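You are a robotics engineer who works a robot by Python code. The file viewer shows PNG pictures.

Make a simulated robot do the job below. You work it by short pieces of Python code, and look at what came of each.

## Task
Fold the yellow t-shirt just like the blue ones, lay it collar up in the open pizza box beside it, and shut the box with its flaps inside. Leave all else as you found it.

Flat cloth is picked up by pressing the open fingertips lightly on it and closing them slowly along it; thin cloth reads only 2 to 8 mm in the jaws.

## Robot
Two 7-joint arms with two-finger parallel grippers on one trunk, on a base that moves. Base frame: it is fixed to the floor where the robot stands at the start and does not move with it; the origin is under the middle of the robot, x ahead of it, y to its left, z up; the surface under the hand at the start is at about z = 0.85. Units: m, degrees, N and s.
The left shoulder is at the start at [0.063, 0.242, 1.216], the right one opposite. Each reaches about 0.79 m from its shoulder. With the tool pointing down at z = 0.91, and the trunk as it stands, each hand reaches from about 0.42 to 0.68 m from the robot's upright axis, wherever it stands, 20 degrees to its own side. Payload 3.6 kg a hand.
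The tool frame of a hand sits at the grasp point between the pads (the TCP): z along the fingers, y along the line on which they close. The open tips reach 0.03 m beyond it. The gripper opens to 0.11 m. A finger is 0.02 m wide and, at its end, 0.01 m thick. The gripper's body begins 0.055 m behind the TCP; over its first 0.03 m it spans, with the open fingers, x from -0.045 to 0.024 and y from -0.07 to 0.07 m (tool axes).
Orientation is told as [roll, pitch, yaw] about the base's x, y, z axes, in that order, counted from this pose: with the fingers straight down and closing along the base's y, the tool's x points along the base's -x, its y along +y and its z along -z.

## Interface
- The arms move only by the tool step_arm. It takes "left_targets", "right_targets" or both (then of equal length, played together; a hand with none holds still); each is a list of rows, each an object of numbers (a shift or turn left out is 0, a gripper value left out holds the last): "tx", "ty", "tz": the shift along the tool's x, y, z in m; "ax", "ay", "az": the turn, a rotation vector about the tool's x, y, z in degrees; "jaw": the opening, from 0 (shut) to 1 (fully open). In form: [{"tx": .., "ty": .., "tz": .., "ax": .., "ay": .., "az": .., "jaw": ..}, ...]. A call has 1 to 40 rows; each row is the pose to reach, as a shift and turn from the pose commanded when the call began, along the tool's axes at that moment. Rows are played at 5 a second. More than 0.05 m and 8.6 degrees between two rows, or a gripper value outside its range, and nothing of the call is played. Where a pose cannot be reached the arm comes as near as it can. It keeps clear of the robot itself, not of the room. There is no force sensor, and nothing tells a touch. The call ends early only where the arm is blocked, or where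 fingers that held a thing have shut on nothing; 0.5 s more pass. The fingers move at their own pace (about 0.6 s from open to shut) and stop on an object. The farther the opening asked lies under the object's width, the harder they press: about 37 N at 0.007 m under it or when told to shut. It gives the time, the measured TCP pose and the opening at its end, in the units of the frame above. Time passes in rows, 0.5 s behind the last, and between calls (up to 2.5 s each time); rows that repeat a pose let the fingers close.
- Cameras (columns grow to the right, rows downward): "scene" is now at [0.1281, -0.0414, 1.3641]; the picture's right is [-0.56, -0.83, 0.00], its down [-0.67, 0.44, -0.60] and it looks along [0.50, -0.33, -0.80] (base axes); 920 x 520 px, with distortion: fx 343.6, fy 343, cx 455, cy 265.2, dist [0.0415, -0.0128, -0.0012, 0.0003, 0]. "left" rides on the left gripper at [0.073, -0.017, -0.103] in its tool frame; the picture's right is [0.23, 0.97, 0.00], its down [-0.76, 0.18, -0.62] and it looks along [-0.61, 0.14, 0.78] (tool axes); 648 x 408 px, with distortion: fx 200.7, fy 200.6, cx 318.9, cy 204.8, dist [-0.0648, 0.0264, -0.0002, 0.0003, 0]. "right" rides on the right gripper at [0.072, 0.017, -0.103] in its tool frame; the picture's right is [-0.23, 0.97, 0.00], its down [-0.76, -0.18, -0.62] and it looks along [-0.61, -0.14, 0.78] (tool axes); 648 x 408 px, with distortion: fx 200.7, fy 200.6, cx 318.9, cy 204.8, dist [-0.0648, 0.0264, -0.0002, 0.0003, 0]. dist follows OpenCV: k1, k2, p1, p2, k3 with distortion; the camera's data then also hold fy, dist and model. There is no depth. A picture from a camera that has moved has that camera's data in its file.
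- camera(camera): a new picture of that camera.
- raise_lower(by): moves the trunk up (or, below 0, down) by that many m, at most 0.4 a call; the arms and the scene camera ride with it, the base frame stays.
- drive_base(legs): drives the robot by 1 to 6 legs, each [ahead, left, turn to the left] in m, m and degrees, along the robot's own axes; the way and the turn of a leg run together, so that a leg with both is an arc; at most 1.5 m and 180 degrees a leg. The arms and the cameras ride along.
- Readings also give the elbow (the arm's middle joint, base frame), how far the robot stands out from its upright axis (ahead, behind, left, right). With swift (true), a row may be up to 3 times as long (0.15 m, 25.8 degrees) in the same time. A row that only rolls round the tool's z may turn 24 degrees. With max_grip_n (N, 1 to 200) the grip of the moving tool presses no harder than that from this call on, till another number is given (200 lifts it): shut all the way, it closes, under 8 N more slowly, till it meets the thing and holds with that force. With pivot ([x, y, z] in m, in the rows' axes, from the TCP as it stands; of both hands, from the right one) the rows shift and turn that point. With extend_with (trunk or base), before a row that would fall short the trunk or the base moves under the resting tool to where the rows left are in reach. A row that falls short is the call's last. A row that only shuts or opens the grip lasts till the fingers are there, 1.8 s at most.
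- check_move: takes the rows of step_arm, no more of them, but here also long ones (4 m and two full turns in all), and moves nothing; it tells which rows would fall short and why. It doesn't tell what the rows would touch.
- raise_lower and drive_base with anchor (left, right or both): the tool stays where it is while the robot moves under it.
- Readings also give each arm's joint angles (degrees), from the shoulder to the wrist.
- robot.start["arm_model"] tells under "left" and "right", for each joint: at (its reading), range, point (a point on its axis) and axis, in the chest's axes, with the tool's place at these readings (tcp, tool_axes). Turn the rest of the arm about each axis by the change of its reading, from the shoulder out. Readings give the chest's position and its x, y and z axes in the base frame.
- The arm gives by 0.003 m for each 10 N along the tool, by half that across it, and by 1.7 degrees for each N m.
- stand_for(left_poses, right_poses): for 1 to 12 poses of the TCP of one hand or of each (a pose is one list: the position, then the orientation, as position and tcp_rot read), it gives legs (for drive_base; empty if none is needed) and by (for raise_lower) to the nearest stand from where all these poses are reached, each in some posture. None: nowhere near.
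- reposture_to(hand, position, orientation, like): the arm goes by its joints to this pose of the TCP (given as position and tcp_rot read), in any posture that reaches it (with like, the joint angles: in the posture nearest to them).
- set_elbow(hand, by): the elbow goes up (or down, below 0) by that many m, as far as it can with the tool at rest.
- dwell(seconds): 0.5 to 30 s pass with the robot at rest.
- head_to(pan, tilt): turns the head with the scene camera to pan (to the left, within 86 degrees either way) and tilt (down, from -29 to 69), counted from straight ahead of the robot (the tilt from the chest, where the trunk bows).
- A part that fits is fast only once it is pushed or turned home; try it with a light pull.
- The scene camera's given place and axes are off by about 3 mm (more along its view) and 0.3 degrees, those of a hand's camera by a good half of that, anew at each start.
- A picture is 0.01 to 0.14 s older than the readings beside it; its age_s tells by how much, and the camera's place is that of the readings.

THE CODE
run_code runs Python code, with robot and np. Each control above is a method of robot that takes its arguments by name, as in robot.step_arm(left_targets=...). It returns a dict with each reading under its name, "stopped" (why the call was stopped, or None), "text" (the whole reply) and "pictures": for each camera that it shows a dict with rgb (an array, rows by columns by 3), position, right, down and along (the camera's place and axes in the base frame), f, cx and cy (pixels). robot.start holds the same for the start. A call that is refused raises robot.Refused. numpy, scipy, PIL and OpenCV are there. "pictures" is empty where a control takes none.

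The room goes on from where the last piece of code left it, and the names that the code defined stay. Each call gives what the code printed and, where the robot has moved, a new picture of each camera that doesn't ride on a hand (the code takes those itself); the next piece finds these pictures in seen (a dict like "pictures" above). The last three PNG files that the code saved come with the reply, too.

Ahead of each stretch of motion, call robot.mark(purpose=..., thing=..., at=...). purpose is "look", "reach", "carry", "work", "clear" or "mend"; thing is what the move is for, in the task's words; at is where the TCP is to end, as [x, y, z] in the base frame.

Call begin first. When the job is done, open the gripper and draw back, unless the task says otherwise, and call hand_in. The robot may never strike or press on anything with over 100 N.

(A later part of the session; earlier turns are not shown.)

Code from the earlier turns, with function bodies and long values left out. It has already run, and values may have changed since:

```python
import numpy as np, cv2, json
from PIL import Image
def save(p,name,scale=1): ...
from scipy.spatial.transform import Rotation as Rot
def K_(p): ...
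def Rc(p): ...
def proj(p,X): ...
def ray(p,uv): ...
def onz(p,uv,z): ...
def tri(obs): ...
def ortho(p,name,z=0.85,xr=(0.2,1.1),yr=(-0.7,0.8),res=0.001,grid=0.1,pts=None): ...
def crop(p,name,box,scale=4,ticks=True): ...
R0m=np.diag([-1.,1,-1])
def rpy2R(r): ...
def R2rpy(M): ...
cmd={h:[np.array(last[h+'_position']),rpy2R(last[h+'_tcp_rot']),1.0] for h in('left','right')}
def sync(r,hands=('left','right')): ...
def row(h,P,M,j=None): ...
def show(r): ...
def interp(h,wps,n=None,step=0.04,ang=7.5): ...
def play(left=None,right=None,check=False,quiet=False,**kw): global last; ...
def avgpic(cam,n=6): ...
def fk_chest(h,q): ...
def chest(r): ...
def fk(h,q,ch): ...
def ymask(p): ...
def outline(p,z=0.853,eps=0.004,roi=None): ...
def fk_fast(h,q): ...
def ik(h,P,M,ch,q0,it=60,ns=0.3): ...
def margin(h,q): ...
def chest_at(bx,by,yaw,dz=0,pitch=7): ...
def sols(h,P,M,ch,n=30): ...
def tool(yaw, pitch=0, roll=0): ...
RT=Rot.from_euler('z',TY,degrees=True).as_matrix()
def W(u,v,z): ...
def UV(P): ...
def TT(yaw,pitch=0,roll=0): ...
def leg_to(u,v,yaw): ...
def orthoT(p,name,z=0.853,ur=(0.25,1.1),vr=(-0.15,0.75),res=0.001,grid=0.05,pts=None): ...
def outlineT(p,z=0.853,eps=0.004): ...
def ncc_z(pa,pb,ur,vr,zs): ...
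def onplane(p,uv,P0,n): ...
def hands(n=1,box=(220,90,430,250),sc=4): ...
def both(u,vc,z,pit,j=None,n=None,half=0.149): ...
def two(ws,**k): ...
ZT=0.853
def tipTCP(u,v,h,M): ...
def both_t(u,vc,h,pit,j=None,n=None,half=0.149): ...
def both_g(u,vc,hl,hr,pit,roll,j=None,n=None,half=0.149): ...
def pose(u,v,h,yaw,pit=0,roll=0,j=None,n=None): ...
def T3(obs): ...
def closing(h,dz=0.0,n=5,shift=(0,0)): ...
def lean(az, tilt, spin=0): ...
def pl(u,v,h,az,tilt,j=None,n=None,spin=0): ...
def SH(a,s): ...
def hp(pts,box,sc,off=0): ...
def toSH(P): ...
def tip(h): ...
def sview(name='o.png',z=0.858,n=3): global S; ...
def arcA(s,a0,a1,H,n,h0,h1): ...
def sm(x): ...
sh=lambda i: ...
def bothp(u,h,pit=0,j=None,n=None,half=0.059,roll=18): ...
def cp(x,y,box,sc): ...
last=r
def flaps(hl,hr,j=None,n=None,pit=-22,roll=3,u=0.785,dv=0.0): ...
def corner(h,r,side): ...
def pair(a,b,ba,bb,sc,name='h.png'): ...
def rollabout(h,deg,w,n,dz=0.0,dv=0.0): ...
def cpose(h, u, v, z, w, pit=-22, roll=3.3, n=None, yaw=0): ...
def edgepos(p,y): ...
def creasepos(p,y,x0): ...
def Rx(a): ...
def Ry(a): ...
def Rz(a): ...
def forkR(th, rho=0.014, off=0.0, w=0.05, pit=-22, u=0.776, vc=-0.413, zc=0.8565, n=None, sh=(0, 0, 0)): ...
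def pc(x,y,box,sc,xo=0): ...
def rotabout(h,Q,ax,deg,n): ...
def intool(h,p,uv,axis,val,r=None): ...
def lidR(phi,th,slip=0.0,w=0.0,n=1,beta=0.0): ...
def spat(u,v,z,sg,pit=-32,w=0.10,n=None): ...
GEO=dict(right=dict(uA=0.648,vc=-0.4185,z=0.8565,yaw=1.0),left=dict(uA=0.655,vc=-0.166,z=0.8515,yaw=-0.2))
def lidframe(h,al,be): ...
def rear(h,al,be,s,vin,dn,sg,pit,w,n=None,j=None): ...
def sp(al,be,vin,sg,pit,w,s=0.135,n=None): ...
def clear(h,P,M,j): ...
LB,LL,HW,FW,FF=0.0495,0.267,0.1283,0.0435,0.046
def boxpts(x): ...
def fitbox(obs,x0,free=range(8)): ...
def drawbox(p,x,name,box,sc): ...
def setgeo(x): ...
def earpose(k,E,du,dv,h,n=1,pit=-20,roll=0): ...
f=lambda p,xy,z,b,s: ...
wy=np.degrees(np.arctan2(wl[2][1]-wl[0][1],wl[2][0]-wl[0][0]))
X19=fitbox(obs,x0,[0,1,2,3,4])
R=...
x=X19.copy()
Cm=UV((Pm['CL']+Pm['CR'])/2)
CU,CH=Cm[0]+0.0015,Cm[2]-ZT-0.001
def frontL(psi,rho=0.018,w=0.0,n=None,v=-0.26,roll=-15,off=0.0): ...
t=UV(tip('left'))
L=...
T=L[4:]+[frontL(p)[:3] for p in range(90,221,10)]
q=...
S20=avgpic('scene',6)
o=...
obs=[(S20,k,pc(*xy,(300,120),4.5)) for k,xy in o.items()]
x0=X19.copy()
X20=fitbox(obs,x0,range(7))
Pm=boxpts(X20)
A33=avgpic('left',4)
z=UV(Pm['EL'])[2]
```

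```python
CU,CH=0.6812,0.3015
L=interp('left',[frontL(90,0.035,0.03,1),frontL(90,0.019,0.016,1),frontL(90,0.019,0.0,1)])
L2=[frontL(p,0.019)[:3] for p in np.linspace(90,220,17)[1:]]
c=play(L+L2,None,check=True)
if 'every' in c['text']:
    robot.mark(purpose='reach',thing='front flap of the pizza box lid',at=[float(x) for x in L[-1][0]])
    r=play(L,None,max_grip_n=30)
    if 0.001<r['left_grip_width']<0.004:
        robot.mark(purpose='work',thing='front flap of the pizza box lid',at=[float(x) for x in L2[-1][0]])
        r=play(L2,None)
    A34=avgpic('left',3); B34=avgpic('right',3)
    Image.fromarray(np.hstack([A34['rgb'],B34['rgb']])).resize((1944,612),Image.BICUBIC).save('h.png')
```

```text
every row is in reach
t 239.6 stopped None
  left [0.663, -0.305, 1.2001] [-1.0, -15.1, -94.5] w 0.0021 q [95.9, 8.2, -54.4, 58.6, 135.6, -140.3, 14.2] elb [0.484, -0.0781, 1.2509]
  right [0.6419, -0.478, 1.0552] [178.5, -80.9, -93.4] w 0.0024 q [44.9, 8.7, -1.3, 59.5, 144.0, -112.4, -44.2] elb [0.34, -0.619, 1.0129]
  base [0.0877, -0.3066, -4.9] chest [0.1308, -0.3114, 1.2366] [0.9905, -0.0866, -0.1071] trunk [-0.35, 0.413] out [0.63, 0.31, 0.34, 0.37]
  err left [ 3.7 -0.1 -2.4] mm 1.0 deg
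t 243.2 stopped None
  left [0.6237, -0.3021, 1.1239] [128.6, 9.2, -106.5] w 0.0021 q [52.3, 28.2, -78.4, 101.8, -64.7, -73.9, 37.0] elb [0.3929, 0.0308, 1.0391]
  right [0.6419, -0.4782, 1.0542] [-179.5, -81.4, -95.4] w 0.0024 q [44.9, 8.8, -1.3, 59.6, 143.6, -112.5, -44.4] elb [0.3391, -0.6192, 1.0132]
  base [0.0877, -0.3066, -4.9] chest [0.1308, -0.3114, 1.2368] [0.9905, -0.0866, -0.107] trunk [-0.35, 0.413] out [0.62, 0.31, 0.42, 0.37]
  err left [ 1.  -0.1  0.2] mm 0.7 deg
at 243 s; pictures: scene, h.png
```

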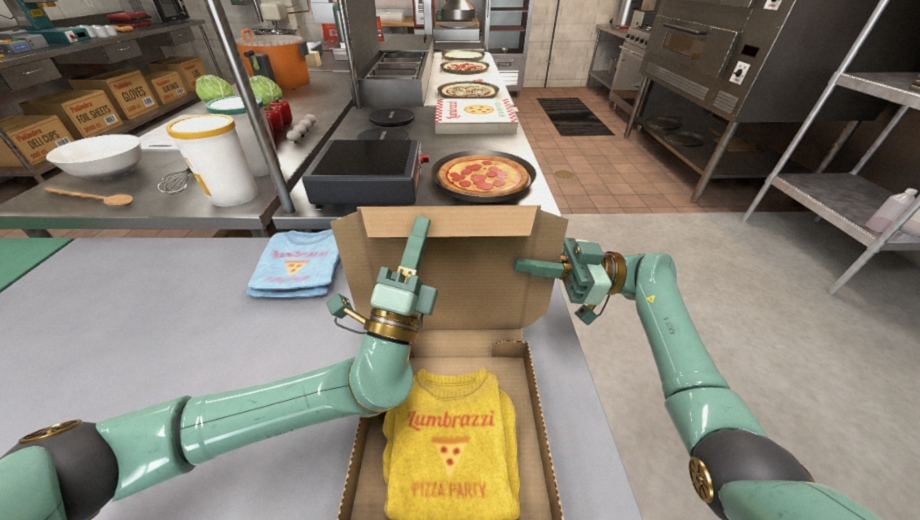

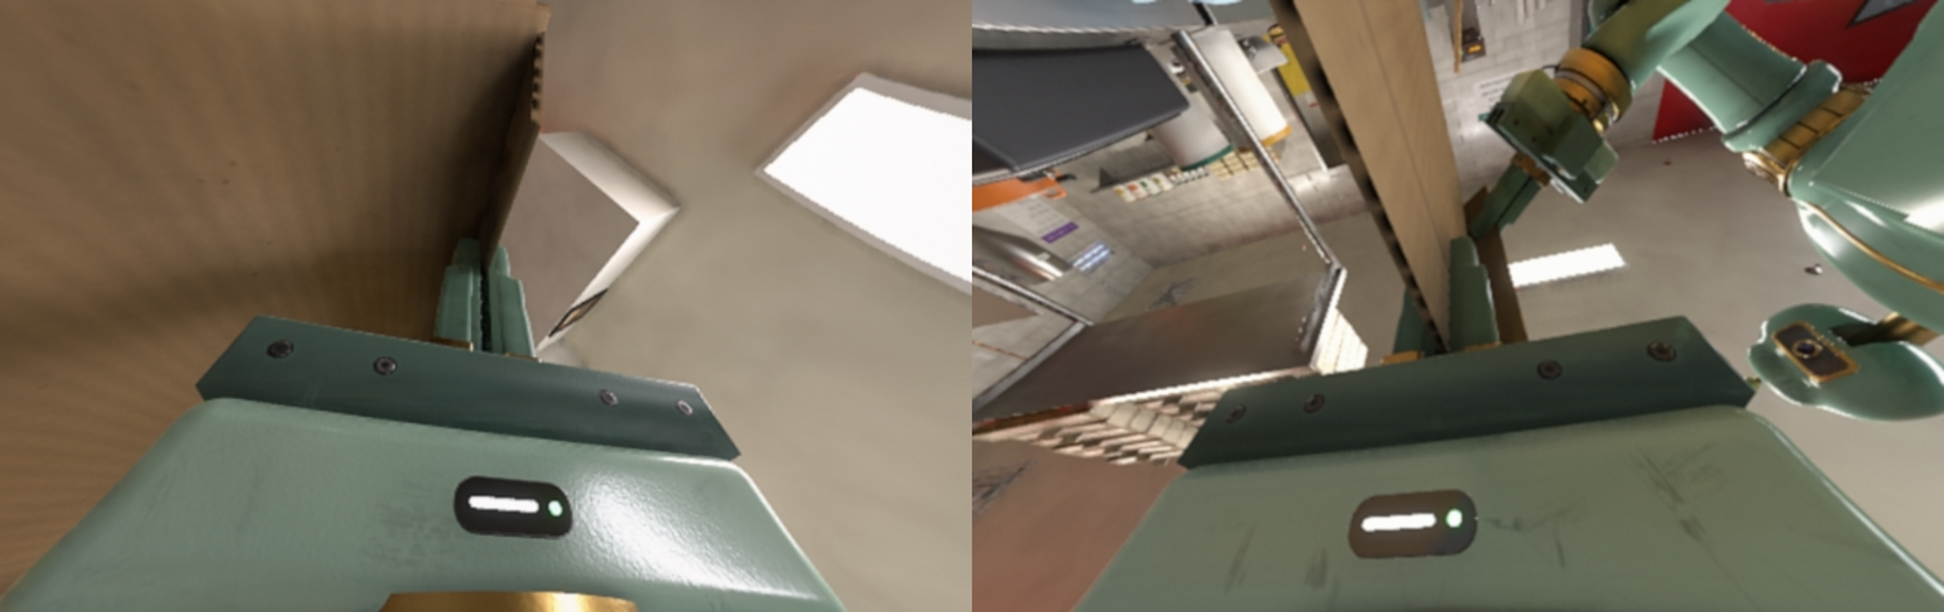

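```python
GEO['left']=dict(uA=0.6452,vc=-0.297+HW,z=0.8515,yaw=0.3)
def sideL(th,rho=0.017,w=0.0,n=None,s=0.16,al=46,be=43.5,pit=0,off=0.0):
    Bp,F=lidframe('left',al,be); M=F@Rx(-(90-th))@Ry(pit)@R0m; t=np.radians(th)
    Q=Bp+F@np.array([s,rho*np.cos(t)-off*np.sin(t),rho*np.sin(t)+off*np.cos(t)]); a=(Q-0.03*M[:,2],M,w/0.11)
    return a+(n,) if n else a
Mm=Rot.from_matrix([frontL(175)[1],sideL(0)[1]]); 
from scipy.spatial.transform import Slerp
sl=Slerp([0,1],Mm); print('turn',np.degrees((Mm[0].inv()*Mm[1]).magnitude()))
def via(s,u,v,h,w): 
    M=sl(s).as_matrix(); return (tipTCP(u,v,h,M),M,w/0.11)
L=interp('left',[frontL(205,0.019,0.0,2),frontL(188,0.02,0.012,2),frontL(178,0.034,0.03,2),frontL(175,0.068,0.035,1),via(0.35,0.60,-0.17,0.26,0.04),via(0.7,0.635,-0.105,0.22,0.04),sideL(0,0.062,0.04)])
T=L+[sideL(0,0.04,0.03)[:3]]+[sideL(t)[:3] for t in range(0,106,8)]
q=last['left_joint angles']
for P,M,j in T[::2]:
    q,e,ea,pts=ik('left',P,M,chest(last),q,ns=0.05)
    print(UV(P+0.03*M[:,2]).round(3),q.round(0),round(e,4),'elb',UV(pts[3]).round(2),'wr',UV(pts[5]).round(2),'cam',UV(P+M@[0.073,-0.017,-0.103]).round(2))
print(len(L)); c=play(T,None,check=True)
```

```text
turn 108.585101067888
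[ 0.666 -0.26   1.145] [ 50.  29. -75. 108. -56. -70.  27.] 0.0 elb [0.38 0.07 1.03] wr [ 0.49 -0.2   1.03] cam [ 0.58 -0.16  1.07]
[ 0.663 -0.26   1.149] [ 48.  29. -67. 120. -29. -70.   6.] 0.0 elb [0.38 0.07 1.03] wr [ 0.46 -0.2   1.09] cam [ 0.56 -0.16  1.1 ]
[ 0.654 -0.26   1.154] [ 48.  27. -60. 128.  -3. -81.  -5.] 0.0 elb [0.38 0.06 1.03] wr [ 0.44 -0.2   1.14] cam [ 0.55 -0.16  1.13]
[ 0.613 -0.26   1.16 ] [ 45.  21. -55. 137.  12. -98.  -9.] 0.0 elb [0.38 0.03 1.01] wr [ 0.4  -0.2   1.18] cam [ 0.5  -0.16  1.15]
[ 0.61  -0.23   1.144] [ 42.  32. -46. 141.  26. -87.  -7.] 0.0 elb [0.35 0.09 1.02] wr [ 0.41 -0.15  1.18] cam [ 0.51 -0.11  1.14]
[ 0.605 -0.2    1.128] [ 39.  45. -38. 141.  39. -71.  -8.] 0.0 elb [0.32 0.15 1.05] wr [ 0.42 -0.09  1.18] cam [ 0.52 -0.07  1.12]
[ 0.6   -0.17   1.113] [ 36.  58. -34. 138.  53. -50. -15.] 0.0 elb [0.29 0.2  1.09] wr [ 0.44 -0.03  1.18] cam [ 0.53 -0.04  1.1 ]
[ 0.612 -0.149  1.099] [ 42.  66. -41. 127.  79. -31. -37.] 0.0 elb [0.28 0.22 1.13] wr [0.48 0.01 1.17] cam [ 0.55 -0.01  1.08]
[ 0.624 -0.127  1.085] [ 38.  64. -36. 115. 120. -39. -67.] 0.0 elb [0.28 0.21 1.12] wr [0.52 0.06 1.15] cam [0.58 0.02 1.06]
[ 0.635 -0.105  1.073] [ 32.  51. -20. 101. 135. -66. -66.] 0.0 elb [0.29 0.18 1.06] wr [0.56 0.1  1.13] cam [0.6  0.04 1.03]
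[ 0.653 -0.106  1.062] [ 36.  36. -12.  84. 141. -91. -55.] 0.0 elb [0.33 0.12 1.03] wr [0.61 0.11 1.1 ] cam [0.63 0.03 1.01]
[ 0.672 -0.107  1.052] [  44.   25.   -5.   65.  148. -114.  -44.] 0.0 elb [0.37 0.07 1.03] wr [0.66 0.11 1.07] cam [0.65 0.03 0.99]
[ 0.681 -0.129  1.047] [  48.   18.   -0.   56.  148. -123.  -38.] 0.0 elb [0.4  0.04 1.03] wr [0.68 0.09 1.05] cam [0.66 0.   0.97]
[ 0.679 -0.152  1.047] [  39.   15.    4.   71.  135. -109.  -39.] 0.0 elb [0.37 0.02 1.  ] wr [0.65 0.07 1.05] cam [ 0.64 -0.02  0.97]
[ 0.674 -0.153  1.048] [ 27.  12.   8.  92. 118. -89. -39.] 0.0 elb [0.31 0.01 0.96] wr [0.58 0.05 1.05] cam [ 0.6  -0.04  0.98]
[ 0.67  -0.156  1.048] [ 17.   9.   6. 107.  97. -68. -37.] 0.0 elb [ 0.26 -0.01  0.94] wr [0.53 0.01 1.05] cam [ 0.57 -0.07  0.98]
[ 0.667 -0.159  1.048] [  9.   7.   0. 118.  68. -49. -27.] 0.0 elb [ 0.22 -0.02  0.93] wr [ 0.48 -0.04  1.05] cam [ 0.55 -0.1   0.98]
[ 0.665 -0.163  1.048] [  5.  -2.  -6. 123.  30. -40.  -8.] 0.0 elb [ 0.2  -0.07  0.92] wr [ 0.46 -0.1   1.05] cam [ 0.53 -0.14  0.98]
[ 0.664 -0.168  1.048] [  2. -11. -13. 122. -13. -36.  17.] 0.0 elb [ 0.18 -0.13  0.93] wr [ 0.44 -0.16  1.05] cam [ 0.53 -0.18  0.98]
[ 0.665 -0.173  1.048] [  8.  -8. -27. 115. -49. -56.  62.] 0.0 elb [ 0.21 -0.11  0.93] wr [ 0.45 -0.23  1.05] cam [ 0.54 -0.22  0.98]
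24
left hand would fall short: row 36 (row 36: the arm would meet the robot's body; short by 0.003 m and 3.0 degrees; another posture of the arm reaches the last pose; with extend_with the robot looks for a place from which the rows are in reach)
at 243 s; pictures: scene
```

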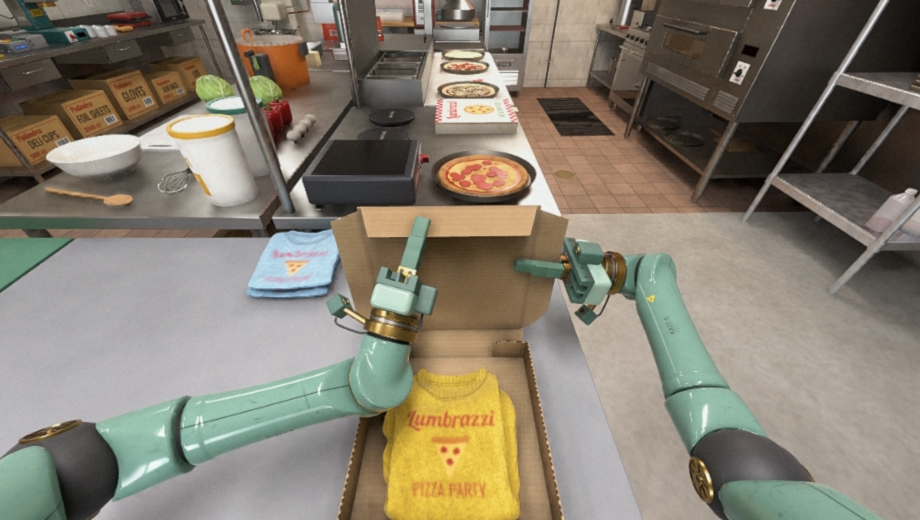

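```python
for PT in (25,35):
    Mm=Rot.from_matrix([frontL(172)[1],sideL(0,pit=PT)[1]]); sl=Slerp([0,1],Mm)
    L=interp('left',[frontL(205,0.019,0.0,2),frontL(188,0.02,0.012,2),frontL(176,0.034,0.03,2),frontL(172,0.066,0.035,1),via(0.35,0.615,-0.18,0.275,0.04),via(0.7,0.64,-0.108,0.235,0.04),sideL(0,0.062,0.04,s=0.18,pit=PT)])
    T=L+[sideL(0,0.04,0.03,s=0.17,pit=PT)[:3]]+[sideL(t,0.02,s=0.16,pit=PT)[:3] for t in range(0,106,8)]
    q=last['left_joint angles']
    for i,(P,M,j) in enumerate(T):
        q,e,ea,pts=ik('left',P,M,chest(last),q,ns=0.05)
        if i%4==0 or i==len(T)-1: print(UV(P+0.03*M[:,2]).round(3),q.round(0),round(e,4),'elb',UV(pts[3]).round(2),'wr',UV(pts[5]).round(2),'cam',UV(P+M@[0.073,-0.017,-0.103]).round(2))
    print(PT,len(L)); c=play(T,None,check=True)
```

```text
[ 0.666 -0.26   1.145] [ 50.  29. -75. 108. -56. -70.  27.] 0.0 elb [0.38 0.07 1.03] wr [ 0.49 -0.2   1.03] cam [ 0.58 -0.16  1.07]
[ 0.654 -0.26   1.154] [ 47.  25. -58. 128.  -1. -81.  -8.] 0.0 elb [0.38 0.05 1.02] wr [ 0.44 -0.2   1.15] cam [ 0.55 -0.16  1.13]
[ 0.616 -0.228  1.149] [ 43.  27. -40. 140.  38. -98.  -9.] 0.0 elb [0.37 0.06 1.02] wr [ 0.42 -0.15  1.21] cam [ 0.52 -0.11  1.16]
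[ 0.62  -0.166  1.119] [ 44.  49. -30. 132.  75. -74. -15.] 0.0 elb [0.33 0.17 1.08] wr [ 0.47 -0.04  1.22] cam [ 0.55 -0.03  1.13]
[ 0.64  -0.108  1.088] [ 46.  55. -28. 107. 119. -74. -41.] 0.0 elb [0.32 0.19 1.1 ] wr [0.56 0.06 1.21] cam [0.59 0.04 1.1 ]
[ 0.681 -0.107  1.067] [  57.   33.  -22.   67.  143. -114.  -32.] 0.0 elb [0.4  0.1  1.09] wr [0.68 0.09 1.16] cam [0.66 0.04 1.06]
[ 0.676 -0.149  1.048] [ 41.  30. -14.  90. 118. -93. -23.] 0.0 elb [0.36 0.09 1.03] wr [0.62 0.04 1.14] cam [ 0.62 -0.01  1.04]
[ 0.666 -0.155  1.048] [ 27.  33. -16. 119.  72. -71.  13.] 0.0 elb [0.3 0.1 1. ] wr [ 0.52 -0.02  1.14] cam [ 0.54 -0.07  1.04]
[ 0.662 -0.165  1.048] [ 26.  18. -27. 129.  28. -93.  55.] 0.0 elb [0.3  0.02 0.96] wr [ 0.47 -0.13  1.14] cam [ 0.51 -0.16  1.04]
[ 0.662 -0.173  1.048] [  28.    2.  -35.  121.    3. -111.   74.] 0.0 elb [ 0.31 -0.07  0.95] wr [ 0.47 -0.22  1.14] cam [ 0.52 -0.23  1.04]
25 21
every row is in reach
[ 0.666 -0.26   1.145] [ 50.  29. -75. 108. -56. -70.  27.] 0.0 elb [0.38 0.07 1.03] wr [ 0.49 -0.2   1.03] cam [ 0.58 -0.16  1.07]
[ 0.654 -0.26   1.154] [ 47.  25. -58. 128.  -1. -81.  -8.] 0.0 elb [0.38 0.05 1.02] wr [ 0.44 -0.2   1.15] cam [ 0.55 -0.16  1.13]
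[ 0.616 -0.228  1.149] [  43.   25.  -41.  140.   39. -102.   -9.] 0.0 elb [0.37 0.06 1.02] wr [ 0.42 -0.15  1.21] cam [ 0.51 -0.12  1.16]
[ 0.62  -0.166  1.119] [ 48.  48. -32. 133.  75. -82. -11.] 0.0 elb [0.34 0.16 1.09] wr [ 0.47 -0.05  1.24] cam [ 0.54 -0.04  1.15]
[ 0.64  -0.108  1.088] [ 52.  55. -34. 109. 114. -78. -33.] 0.0 elb [0.33 0.19 1.12] wr [0.56 0.04 1.23] cam [0.59 0.03 1.12]
[ 0.681 -0.107  1.067] [  62.   37.  -33.   71.  140. -111.  -29.] 0.0 elb [0.41 0.11 1.11] wr [0.68 0.07 1.19] cam [0.66 0.04 1.08]
[ 0.676 -0.149  1.048] [ 49.  36. -26.  91. 117. -92. -17.] 0.0 elb [0.37 0.11 1.06] wr [0.63 0.02 1.17] cam [ 0.62 -0.01  1.06]
[ 0.666 -0.155  1.048] [ 41.  43. -31. 117.  76. -75.  27.] 0.0 elb [0.34 0.14 1.05] wr [ 0.53 -0.04  1.17] cam [ 0.54 -0.07  1.07]
[ 0.662 -0.165  1.048] [  45.   32.  -43.  126.   49. -105.   80.] 0.0 elb [0.37 0.09 1.04] wr [ 0.49 -0.13  1.18] cam [ 0.51 -0.16  1.07]
[ 0.662 -0.173  1.048] [  39.    8.  -39.  119.   32. -133.   94.] 0.0 elb [ 0.37 -0.04  0.99] wr [ 0.49 -0.22  1.18] cam [ 0.52 -0.23  1.07]
35 21
every row is in reach
at 243 s; pictures: scene
```

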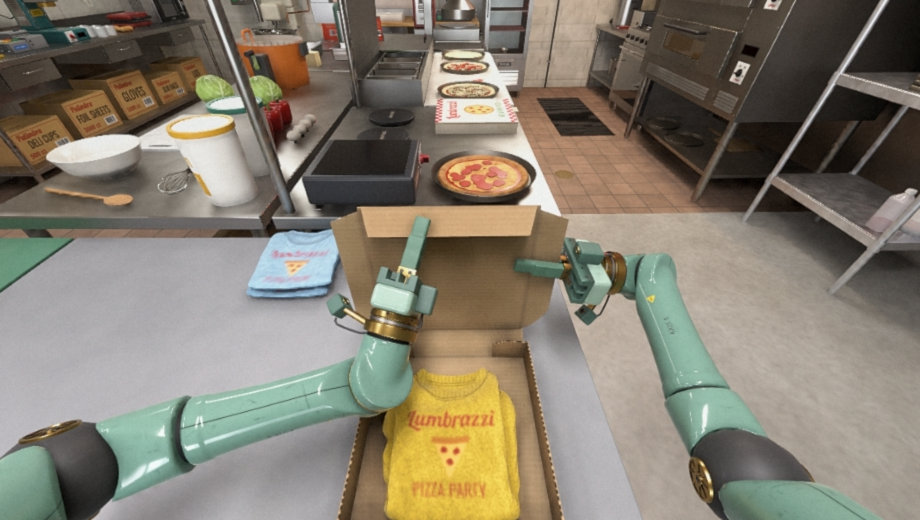

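```python
robot.mark(purpose='reach',thing='left side flap of the pizza box lid',at=[float(x) for x in L[-1][0]])
r=play(L,None,max_grip_n=200)
A35=avgpic('left',4); crop(A35,'a.png',(130,0,520,270),3)
S21=avgpic('scene',6); crop(S21,'c.png',(270,140,620,400),scale=4)
```

```text
t 247.9 stopped None
  left [0.6744, -0.1345, 1.0825] [-1.8, -55.2, -92.7] w 0.039 q [66.2, 40.1, -41.7, 69.3, 143.9, -105.5, -34.0] elb [0.4137, 0.094, 1.1281]
  right [0.6413, -0.4777, 1.0558] [-179.3, -80.9, -95.3] w 0.0024 q [45.1, 8.7, -1.4, 59.2, 144.3, -112.8, -44.4] elb [0.3401, -0.6189, 1.0131]
  base [0.0877, -0.3066, -4.9] chest [0.1305, -0.3112, 1.2368] [0.9905, -0.0866, -0.1067] trunk [-0.35, 0.413] out [0.63, 0.31, 0.5, 0.37]
  err left [ 1.7  0.6 -2.2] mm 0.6 deg
at 248 s; pictures: scene, a.png, c.png
```

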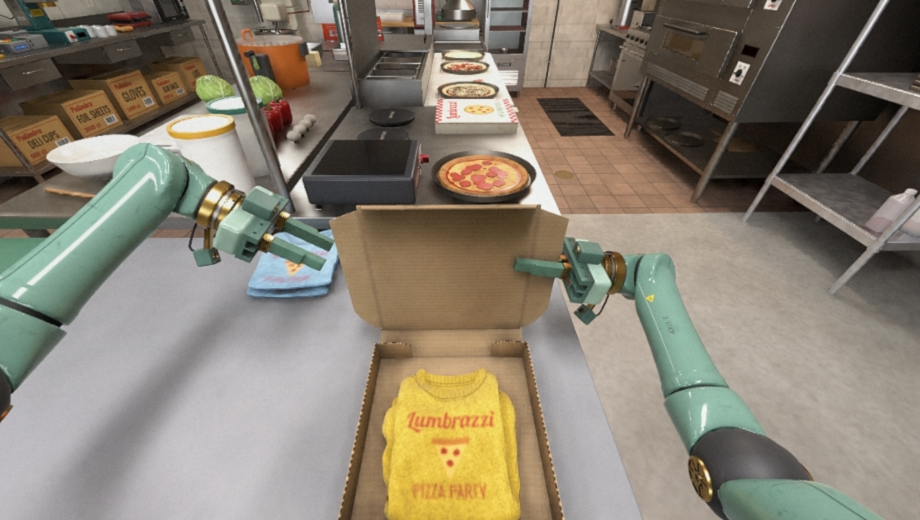

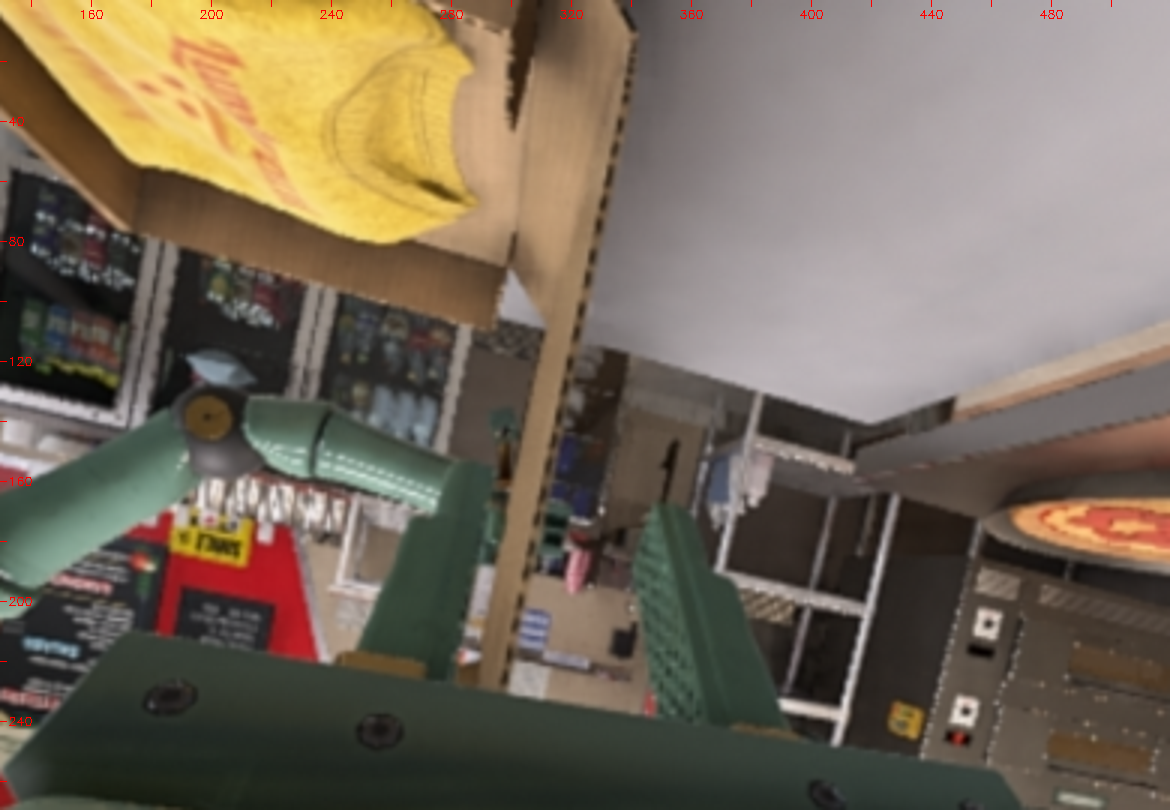

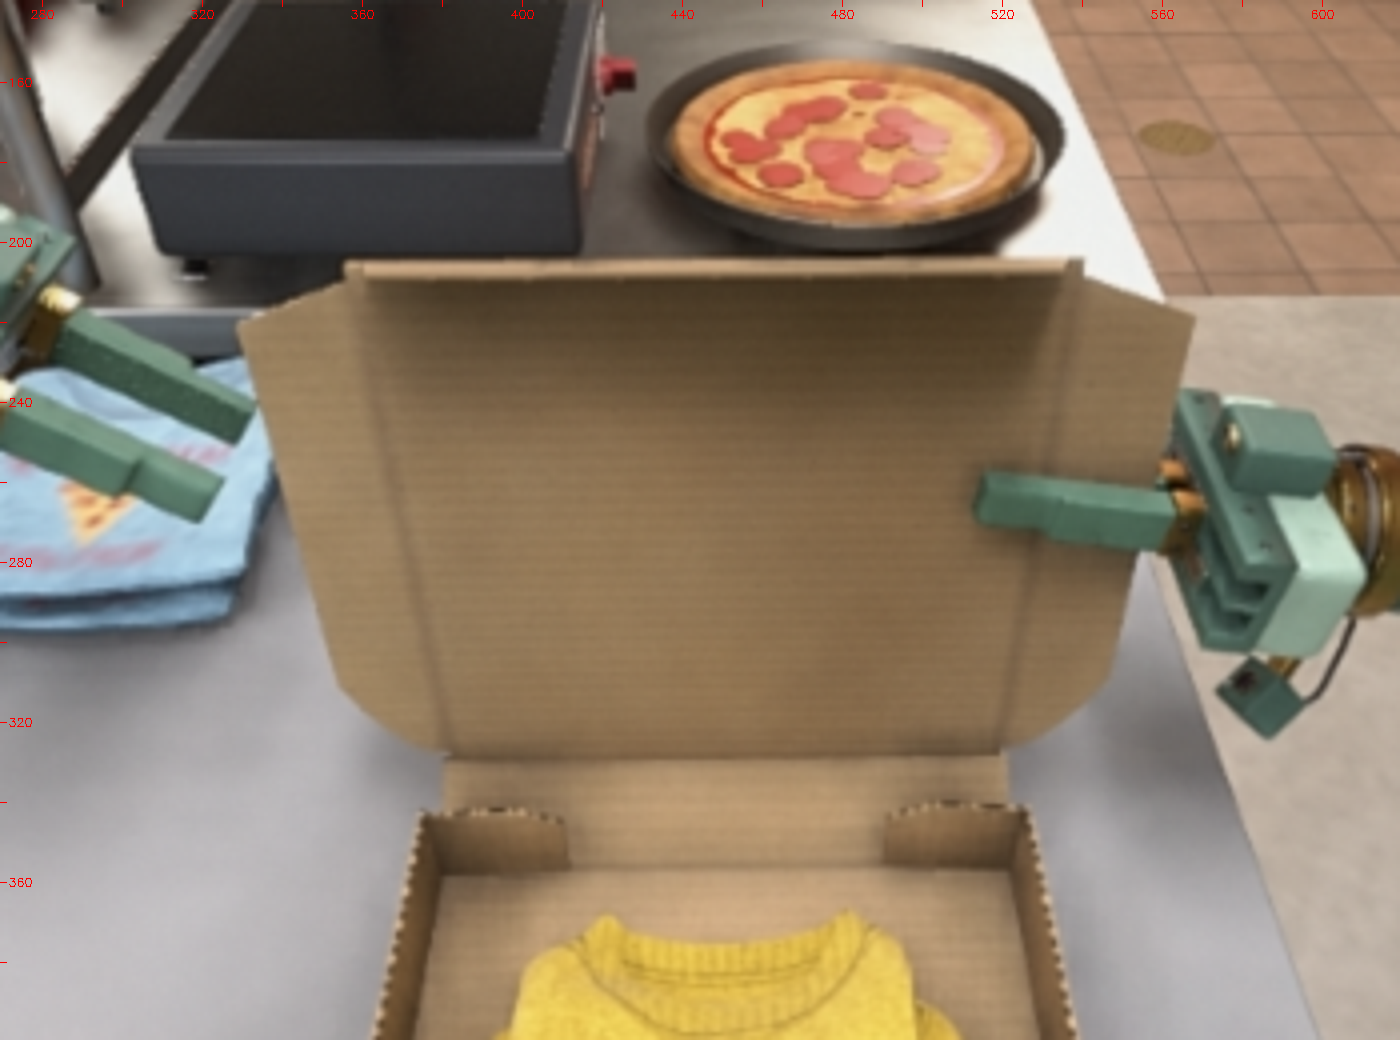

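```python
o={'EL':(366,277),'ER':(1062,273)}
x=X20.copy(); x[7]=65; fitbox([(S21,k,pc(*xy,(270,140),4)) for k,xy in o.items()],x,[7])
K,e=T3([(S21,pc(340,686,(270,140),4)),(A35,pc(633,35,(130,0),3))]); print('K',K,e)
def onv(p,uv,v):
    d=UV(p['position']+ray(p,uv)[0])-UV(p['position']); o=UV(p['position']); return o+d*(v-o[1])/d[1]
E=[onv(A35,pc(*xy,(130,0),3),K[1]).round(4) for xy in ((633,35),(581,318),(506,680))]; print(E)
Bp,F=lidframe('left',46,43.5); print([(F.T@(W(*e)-Bp)).round(4) for e in E])
```

```text
uA 0.6466 v0 -0.2970 yaw 0.3 alpha 46.0 beta 43.5 (phi 89.5) L 0.9 R 1.3 front 65.1 tilt 0.0 rms 0.69
K [ 0.6794 -0.122   0.9359] [array([-1.7,  3.1]), array([3.7, 8.5])]
[array([ 0.675 , -0.122 ,  0.9303]), array([ 0.677 , -0.122 ,  1.0092]), array([ 0.6771, -0.122 ,  1.1113])]
[array([0.0428, 0.0465, 0.0051]), array([0.1217, 0.0465, 0.0038]), array([0.2238, 0.0465, 0.0045])]
at 248 s; pictures: none, as the robot has not moved
```

```python
GEO['left']['uA']-=0.0038
L=interp('left',[sideL(0,0.04,0.03,1,s=0.17,pit=35),sideL(0,0.021,0.015,1,s=0.16,pit=35),sideL(0,0.021,0.0,1,s=0.16,pit=35)])
L2=[sideL(t,0.021,s=0.16,pit=35)[:3] for t in np.linspace(0,102,14)[1:]]
c=play(L+L2,None,check=True)
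if 'every' in c['text']:
    robot.mark(purpose='reach',thing='left side flap of the pizza box lid',at=[float(x) for x in L[-1][0]])
    r=play(L,None,max_grip_n=30)
    if 0.001<r['left_grip_width']<0.004:
        robot.mark(purpose='work',thing='left side flap of the pizza box lid',at=[float(x) for x in L2[-1][0]])
        r=play(L2,None)
    A36=avgpic('left',3); B36=avgpic('right',3)
    Image.fromarray(np.hstack([A36['rgb'],B36['rgb']])).resize((1944,612),Image.BICUBIC).save('h.png')
```

```text
every row is in reach
t 249.4 stopped None
  left [0.6674, -0.1755, 1.0625] [-1.6, -55.0, -93.1] w 0.0021 q [63.3, 37.1, -42.1, 73.4, 137.8, -99.4, -33.9] elb [0.4158, 0.0798, 1.112]
  right [0.6415, -0.4778, 1.0556] [179.0, -80.8, -93.6] w 0.0024 q [45.0, 8.7, -1.3, 59.2, 144.3, -112.7, -44.2] elb [0.3401, -0.6189, 1.0131]
  base [0.0877, -0.3066, -4.9] chest [0.1307, -0.3112, 1.2367] [0.9905, -0.0866, -0.107] trunk [-0.35, 0.413] out [0.62, 0.31, 0.49, 0.37]
  err left [ 1.7  0.2 -2.2] mm 0.5 deg
t 252.5 stopped None
  left [0.6186, -0.2259, 1.064] [0.1, -54.5, 7.5] w 0.0021 q [46.5, 17.6, -47.8, 120.9, 45.8, -136.0, 107.3] elb [0.3879, -0.017, 1.0159]
  right [0.6416, -0.4781, 1.0555] [178.1, -81.1, -92.8] w 0.0027 q [45.1, 8.9, -1.5, 59.2, 144.2, -112.8, -44.0] elb [0.3399, -0.62, 1.014]
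  base [0.0877, -0.3066, -4.9] chest [0.1306, -0.3112, 1.2368] [0.9905, -0.0866, -0.1069] trunk [-0.35, 0.413] out [0.62, 0.31, 0.38, 0.37]
  err left [ 1.4  1.4 -1.1] mm 0.2 deg
at 252 s; pictures: scene, h.png
```

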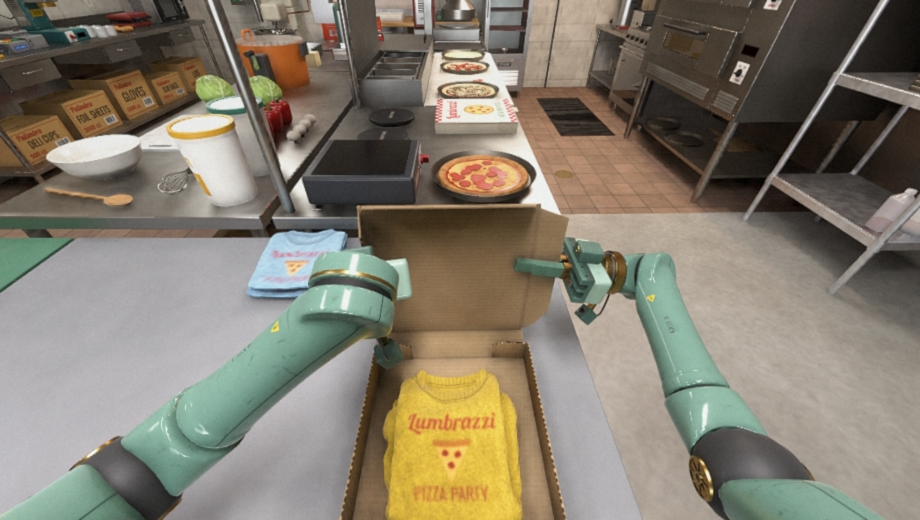

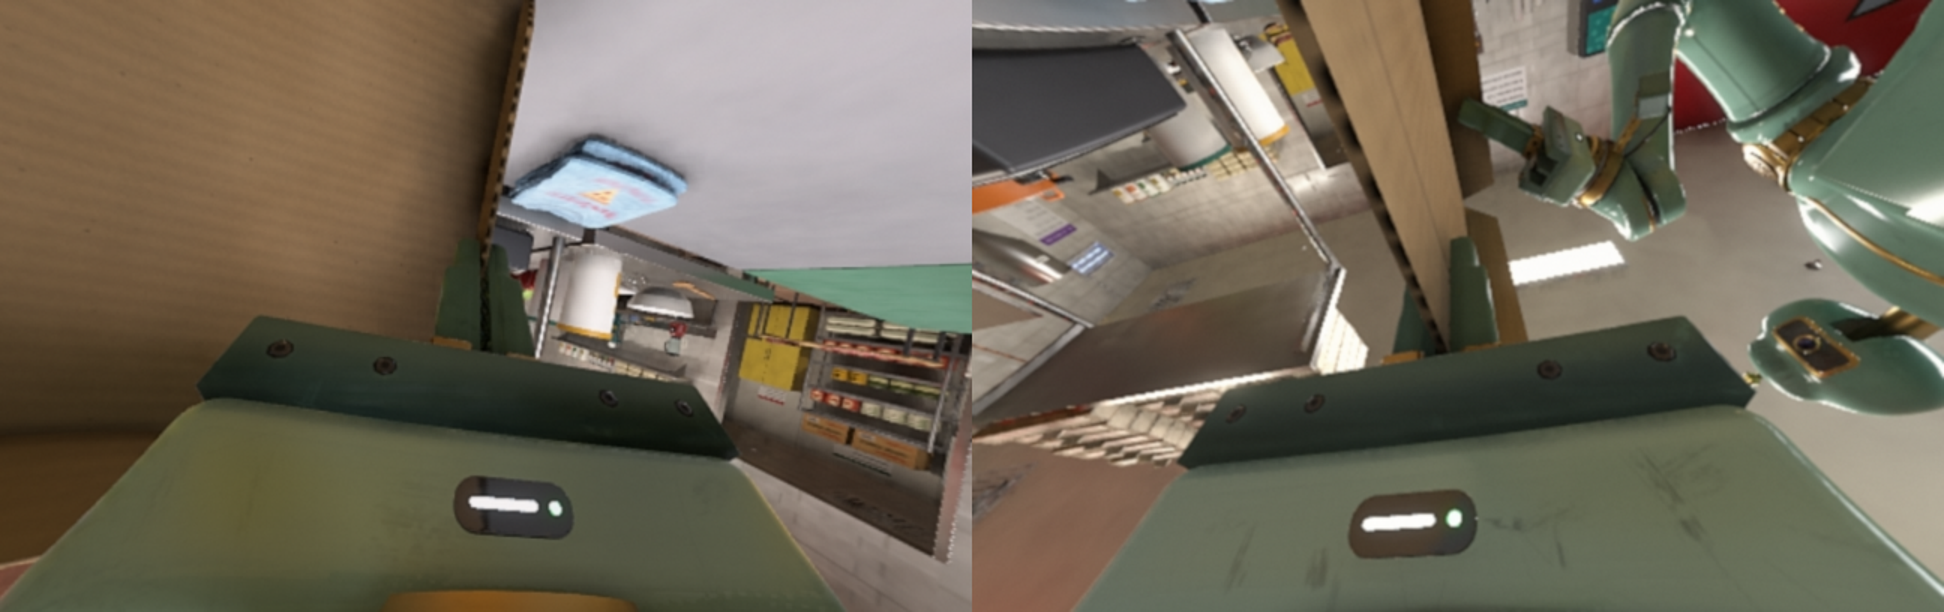

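```python
def vg(h,al,be,s,vin,dn,sg,pit,w,n=None):
    # like rear(), but by the leading corner of the rear pad for the given pit
    k=1 if h=='right' else -1
    Bp,F=lidframe(h,al,be); M=F@Rx(k*(90-sg))@Ry(pit)@R0m
    Q=Bp+F@np.array([s,k*vin,dn]); a=(Q-M@np.array([0.01*float(np.clip(-pit/9,-1,1)),-k*w/2,0.03]),M,w/0.11)
    return a+(n,) if n else a
L=interp('left',[sideL(66,0.021,0.0,5,s=0.16,pit=35),sideL(58,0.024,0.022,1,s=0.16,pit=35),sideL(50,0.045,0.035,1,s=0.165,pit=35),sideL(42,0.068,0.04,1,s=0.165,pit=35),vg('left',52,49,0.14,-0.062,0.012,5,33,0.045),vg('left',58,54,0.115,-0.045,-0.008,-45,32,0.05)])
k=len(L); print(k)
Rm=[rear('right',a,b,0.157,0.029,-0.0015,0,-9,0.003,j=0.0) for a,b in ((50,46),(53,49),(56,52),(58,54))]
Ro=[rear('right',58,54,0.157,0.027,-0.002,-2,-9,w) for w in (0.025,0.05,0.072)]
R=[tuple(cmd['right'])]*10+Rm+Ro
for h,T in (('left',L),('right',R[10:])):
    q=last[h+'_joint angles']
    for i,(P,M,j) in enumerate(T):
        q,e,ea,pts=ik(h,P,M,chest(last),q,ns=0.05)
        if i%3==0 or i==len(T)-1: print(h,UV(P+0.03*M[:,2]).round(3),q.round(0),round(e,4),'elb',UV(pts[3]).round(2),'wr',UV(pts[5]).round(2))
c=play(L,R,check=True)
```

```text
21
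left [ 0.658 -0.17   1.048] [  47.   23.  -47.  124.   46. -127.   99.] 0.0 elb [0.38 0.04 1.02] wr [ 0.48 -0.19  1.18]
left [ 0.659 -0.163  1.048] [ 50.  41. -49. 127.  52. -92.  75.] 0.0 elb [0.37 0.13 1.07] wr [ 0.49 -0.11  1.18]
left [ 0.643 -0.14   1.053] [ 52.  58. -48. 124.  72. -60.  36.] 0.0 elb [0.32 0.19 1.12] wr [ 0.51 -0.02  1.18]
left [ 0.626 -0.114  1.04 ] [ 48.  64. -46. 115. 105. -50. -14.] 0.0 elb [0.3  0.21 1.13] wr [0.53 0.04 1.16]
left [ 0.616 -0.106  1.02 ] [ 39.  56. -32. 103. 125. -70. -42.] 0.0 elb [0.3  0.19 1.09] wr [0.56 0.07 1.14]
left [ 0.615 -0.105  1.007] [  44.   44.  -27.   89.  136. -101.  -50.] 0.0 elb [0.34 0.15 1.07] wr [0.61 0.08 1.13]
left [ 0.619 -0.104  0.997] [  59.   40.  -42.   74.  146. -119.  -61.] 0.0 elb [0.39 0.13 1.1 ] wr [0.67 0.05 1.14]
left [ 0.622 -0.102  0.99 ] [  69.   37.  -55.   65.  152. -127.  -70.] 0.0 elb [0.42 0.11 1.13] wr [0.7  0.03 1.15]
right [ 0.658 -0.396  1.061] [  41.    8.    1.   66.  144. -115.  -46.] 0.0 elb [ 0.37 -0.59  1.  ] wr [ 0.66 -0.61  1.03]
right [ 0.607 -0.396  1.054] [  33.   11.   -1.   79.  147. -112.  -60.] 0.0 elb [ 0.33 -0.6   0.97] wr [ 0.62 -0.61  1.02]
right [ 0.576 -0.399  1.041] [  28.   14.   -4.   84.  149. -111.  -61.] 0.0 elb [ 0.31 -0.62  0.96] wr [ 0.59 -0.62  1.01]
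every row is in reach
at 252 s; pictures: scene
```

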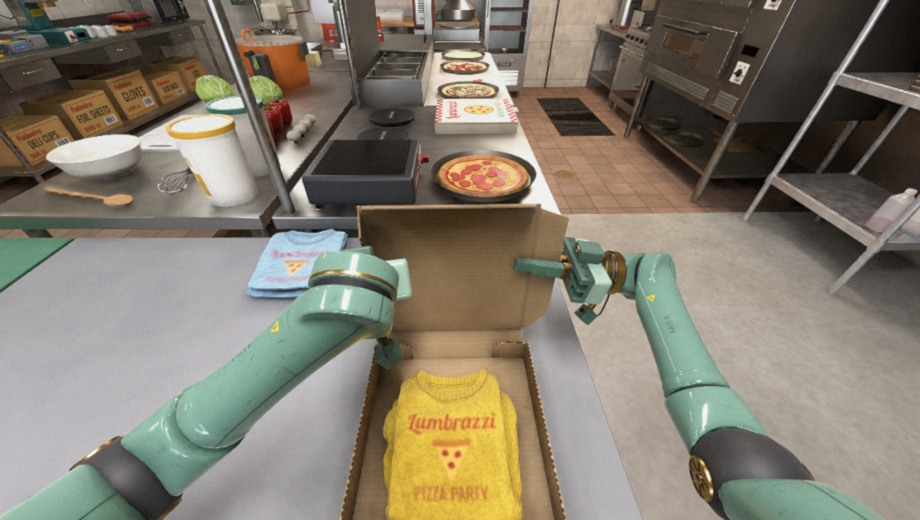

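```python
print(LB,LL,HW,FW,FF)
p=avgpic('scene'); Image.fromarray(p['rgb']).save('s.png')
for nm,T in (('L',L),('R',R)):
    for w in T: print(nm,UV(w[0]+0.03*w[1][:,2]).round(3),(RT.T@w[1][:,2]).round(2),round(w[2]*0.11,3))
show(last)
a=avgpic('left',3); b=avgpic('right',3); Image.fromarray(np.hstack([a['rgb'],b['rgb']])).save('h.png')
```

```text
0.0495 0.267 0.1283 0.0435 0.046
L [ 0.658 -0.17   1.048] [ 0.81  0.07 -0.58] 0.0
L [ 0.659 -0.168  1.048] [ 0.81 -0.03 -0.58] 0.0
L [ 0.659 -0.165  1.048] [ 0.8  -0.13 -0.58] 0.0
L [ 0.659 -0.163  1.048] [ 0.78 -0.23 -0.58] 0.0
L [ 0.658 -0.16   1.048] [ 0.75 -0.33 -0.58] 0.0
L [ 0.657 -0.156  1.048] [ 0.69 -0.43 -0.58] 0.022
L [ 0.643 -0.14   1.053] [ 0.63 -0.52 -0.58] 0.035
L [ 0.632 -0.118  1.053] [ 0.55 -0.61 -0.58] 0.04
L [ 0.629 -0.116  1.046] [ 0.5  -0.66 -0.56] 0.041
L [ 0.626 -0.114  1.04 ] [ 0.44 -0.71 -0.55] 0.042
L [ 0.623 -0.112  1.033] [ 0.38 -0.75 -0.54] 0.042
L [ 0.619 -0.109  1.027] [ 0.32 -0.79 -0.53] 0.043
L [ 0.616 -0.106  1.02 ] [ 0.25 -0.81 -0.52] 0.044
L [ 0.612 -0.103  1.013] [ 0.18 -0.83 -0.52] 0.045
L [ 0.614 -0.104  1.01 ] [ 0.09 -0.83 -0.55] 0.046
L [ 0.615 -0.105  1.007] [ 0.01 -0.82 -0.57] 0.046
L [ 0.616 -0.105  1.004] [-0.08 -0.8  -0.6 ] 0.047
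L [ 0.617 -0.105  1.   ] [-0.16 -0.76 -0.63] 0.048
L [ 0.619 -0.104  0.997] [-0.23 -0.72 -0.66] 0.049
L [ 0.62  -0.103  0.994] [-0.3  -0.66 -0.69] 0.049
L [ 0.622 -0.102  0.99 ] [-0.35 -0.6  -0.72] 0.05
R [ 0.677 -0.396  1.06 ] [0.   0.99 0.16] 0.0
R [ 0.677 -0.396  1.06 ] [0.   0.99 0.16] 0.0
R [ 0.677 -0.396  1.06 ] [0.   0.99 0.16] 0.0
R [ 0.677 -0.396  1.06 ] [0.   0.99 0.16] 0.0
R [ 0.677 -0.396  1.06 ] [0.   0.99 0.16] 0.0
R [ 0.677 -0.396  1.06 ] [0.   0.99 0.16] 0.0
R [ 0.677 -0.396  1.06 ] [0.   0.99 0.16] 0.0
R [ 0.677 -0.396  1.06 ] [0.   0.99 0.16] 0.0
R [ 0.677 -0.396  1.06 ] [0.   0.99 0.16] 0.0
R [ 0.677 -0.396  1.06 ] [0.   0.99 0.16] 0.0
R [ 0.658 -0.396  1.061] [-0.01  0.99  0.16] 0.0
R [ 0.639 -0.396  1.06 ] [-0.03  0.99  0.15] 0.0
R [ 0.62  -0.396  1.057] [-0.04  0.99  0.15] 0.0
R [ 0.607 -0.396  1.054] [-0.05  0.99  0.15] 0.0
R [ 0.597 -0.398  1.05 ] [-0.09  0.99  0.13] 0.025
R [ 0.586 -0.398  1.045] [-0.09  0.99  0.13] 0.05
R [ 0.576 -0.399  1.041] [-0.09  0.99  0.13] 0.072
t 252.5 stopped None
  left [0.6186, -0.2259, 1.064] [0.1, -54.5, 7.5] w 0.0021 q [46.5, 17.6, -47.8, 120.9, 45.8, -136.0, 107.3] elb [0.3879, -0.017, 1.0159]
  right [0.6416, -0.4781, 1.0555] [178.1, -81.1, -92.8] w 0.0027 q [45.1, 8.9, -1.5, 59.2, 144.2, -112.8, -44.0] elb [0.3399, -0.62, 1.014]
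  base [0.0877, -0.3066, -4.9] chest [0.1306, -0.3112, 1.2368] [0.9905, -0.0866, -0.1069] trunk [-0.35, 0.413] out [0.62, 0.31, 0.38, 0.37]
at 252 s; pictures: s.png, h.png
```

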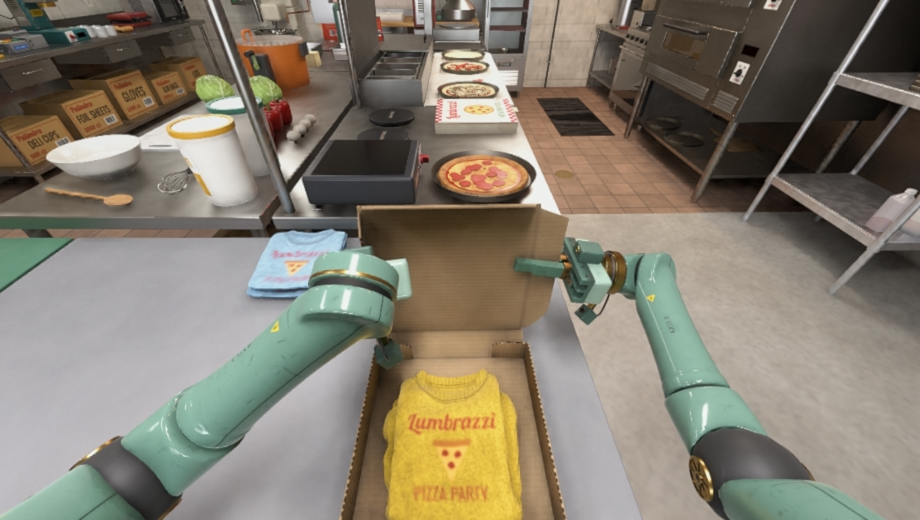

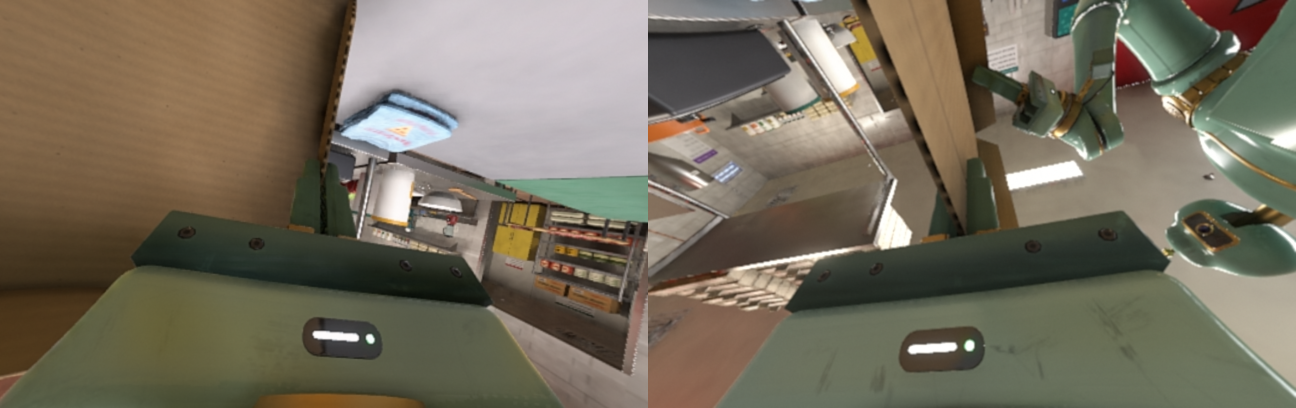

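```python
robot.mark(purpose='work',thing='pizza box lid',at=[float(x) for x in R[-1][0]])
r=play(L,R,max_grip_n=200)
p=avgpic('scene'); crop(p,'s.png',(280,140,660,460),3)
a=avgpic('left',3); b=avgpic('right',3); Image.fromarray(np.hstack([a['rgb'],b['rgb']])).save('h.png')
```

```text
t 257.1 stopped None
  left [0.6257, -0.1334, 1.0108] [19.8, -40.7, -154.7] w 0.0492 q [68.9, 35.5, -53.5, 63.2, 152.8, -129.4, -68.8] elb [0.4301, 0.068, 1.128]
  right [0.5431, -0.4727, 1.0371] [-110.1, -66.3, -161.1] w 0.0723 q [27.4, 8.8, 2.7, 84.6, 147.8, -118.7, -54.8] elb [0.2632, -0.615, 0.9579]
  base [0.0877, -0.3066, -4.9] chest [0.1306, -0.3113, 1.2367] [0.9905, -0.0866, -0.107] trunk [-0.35, 0.413] out [0.65, 0.31, 0.48, 0.37]
  err left [ 1.5  0.3 -1.1] mm 0.6 deg
  err right [ 0.3 -0.4  0.1] mm 0.4 deg
at 257 s; pictures: scene, s.png, h.png
```

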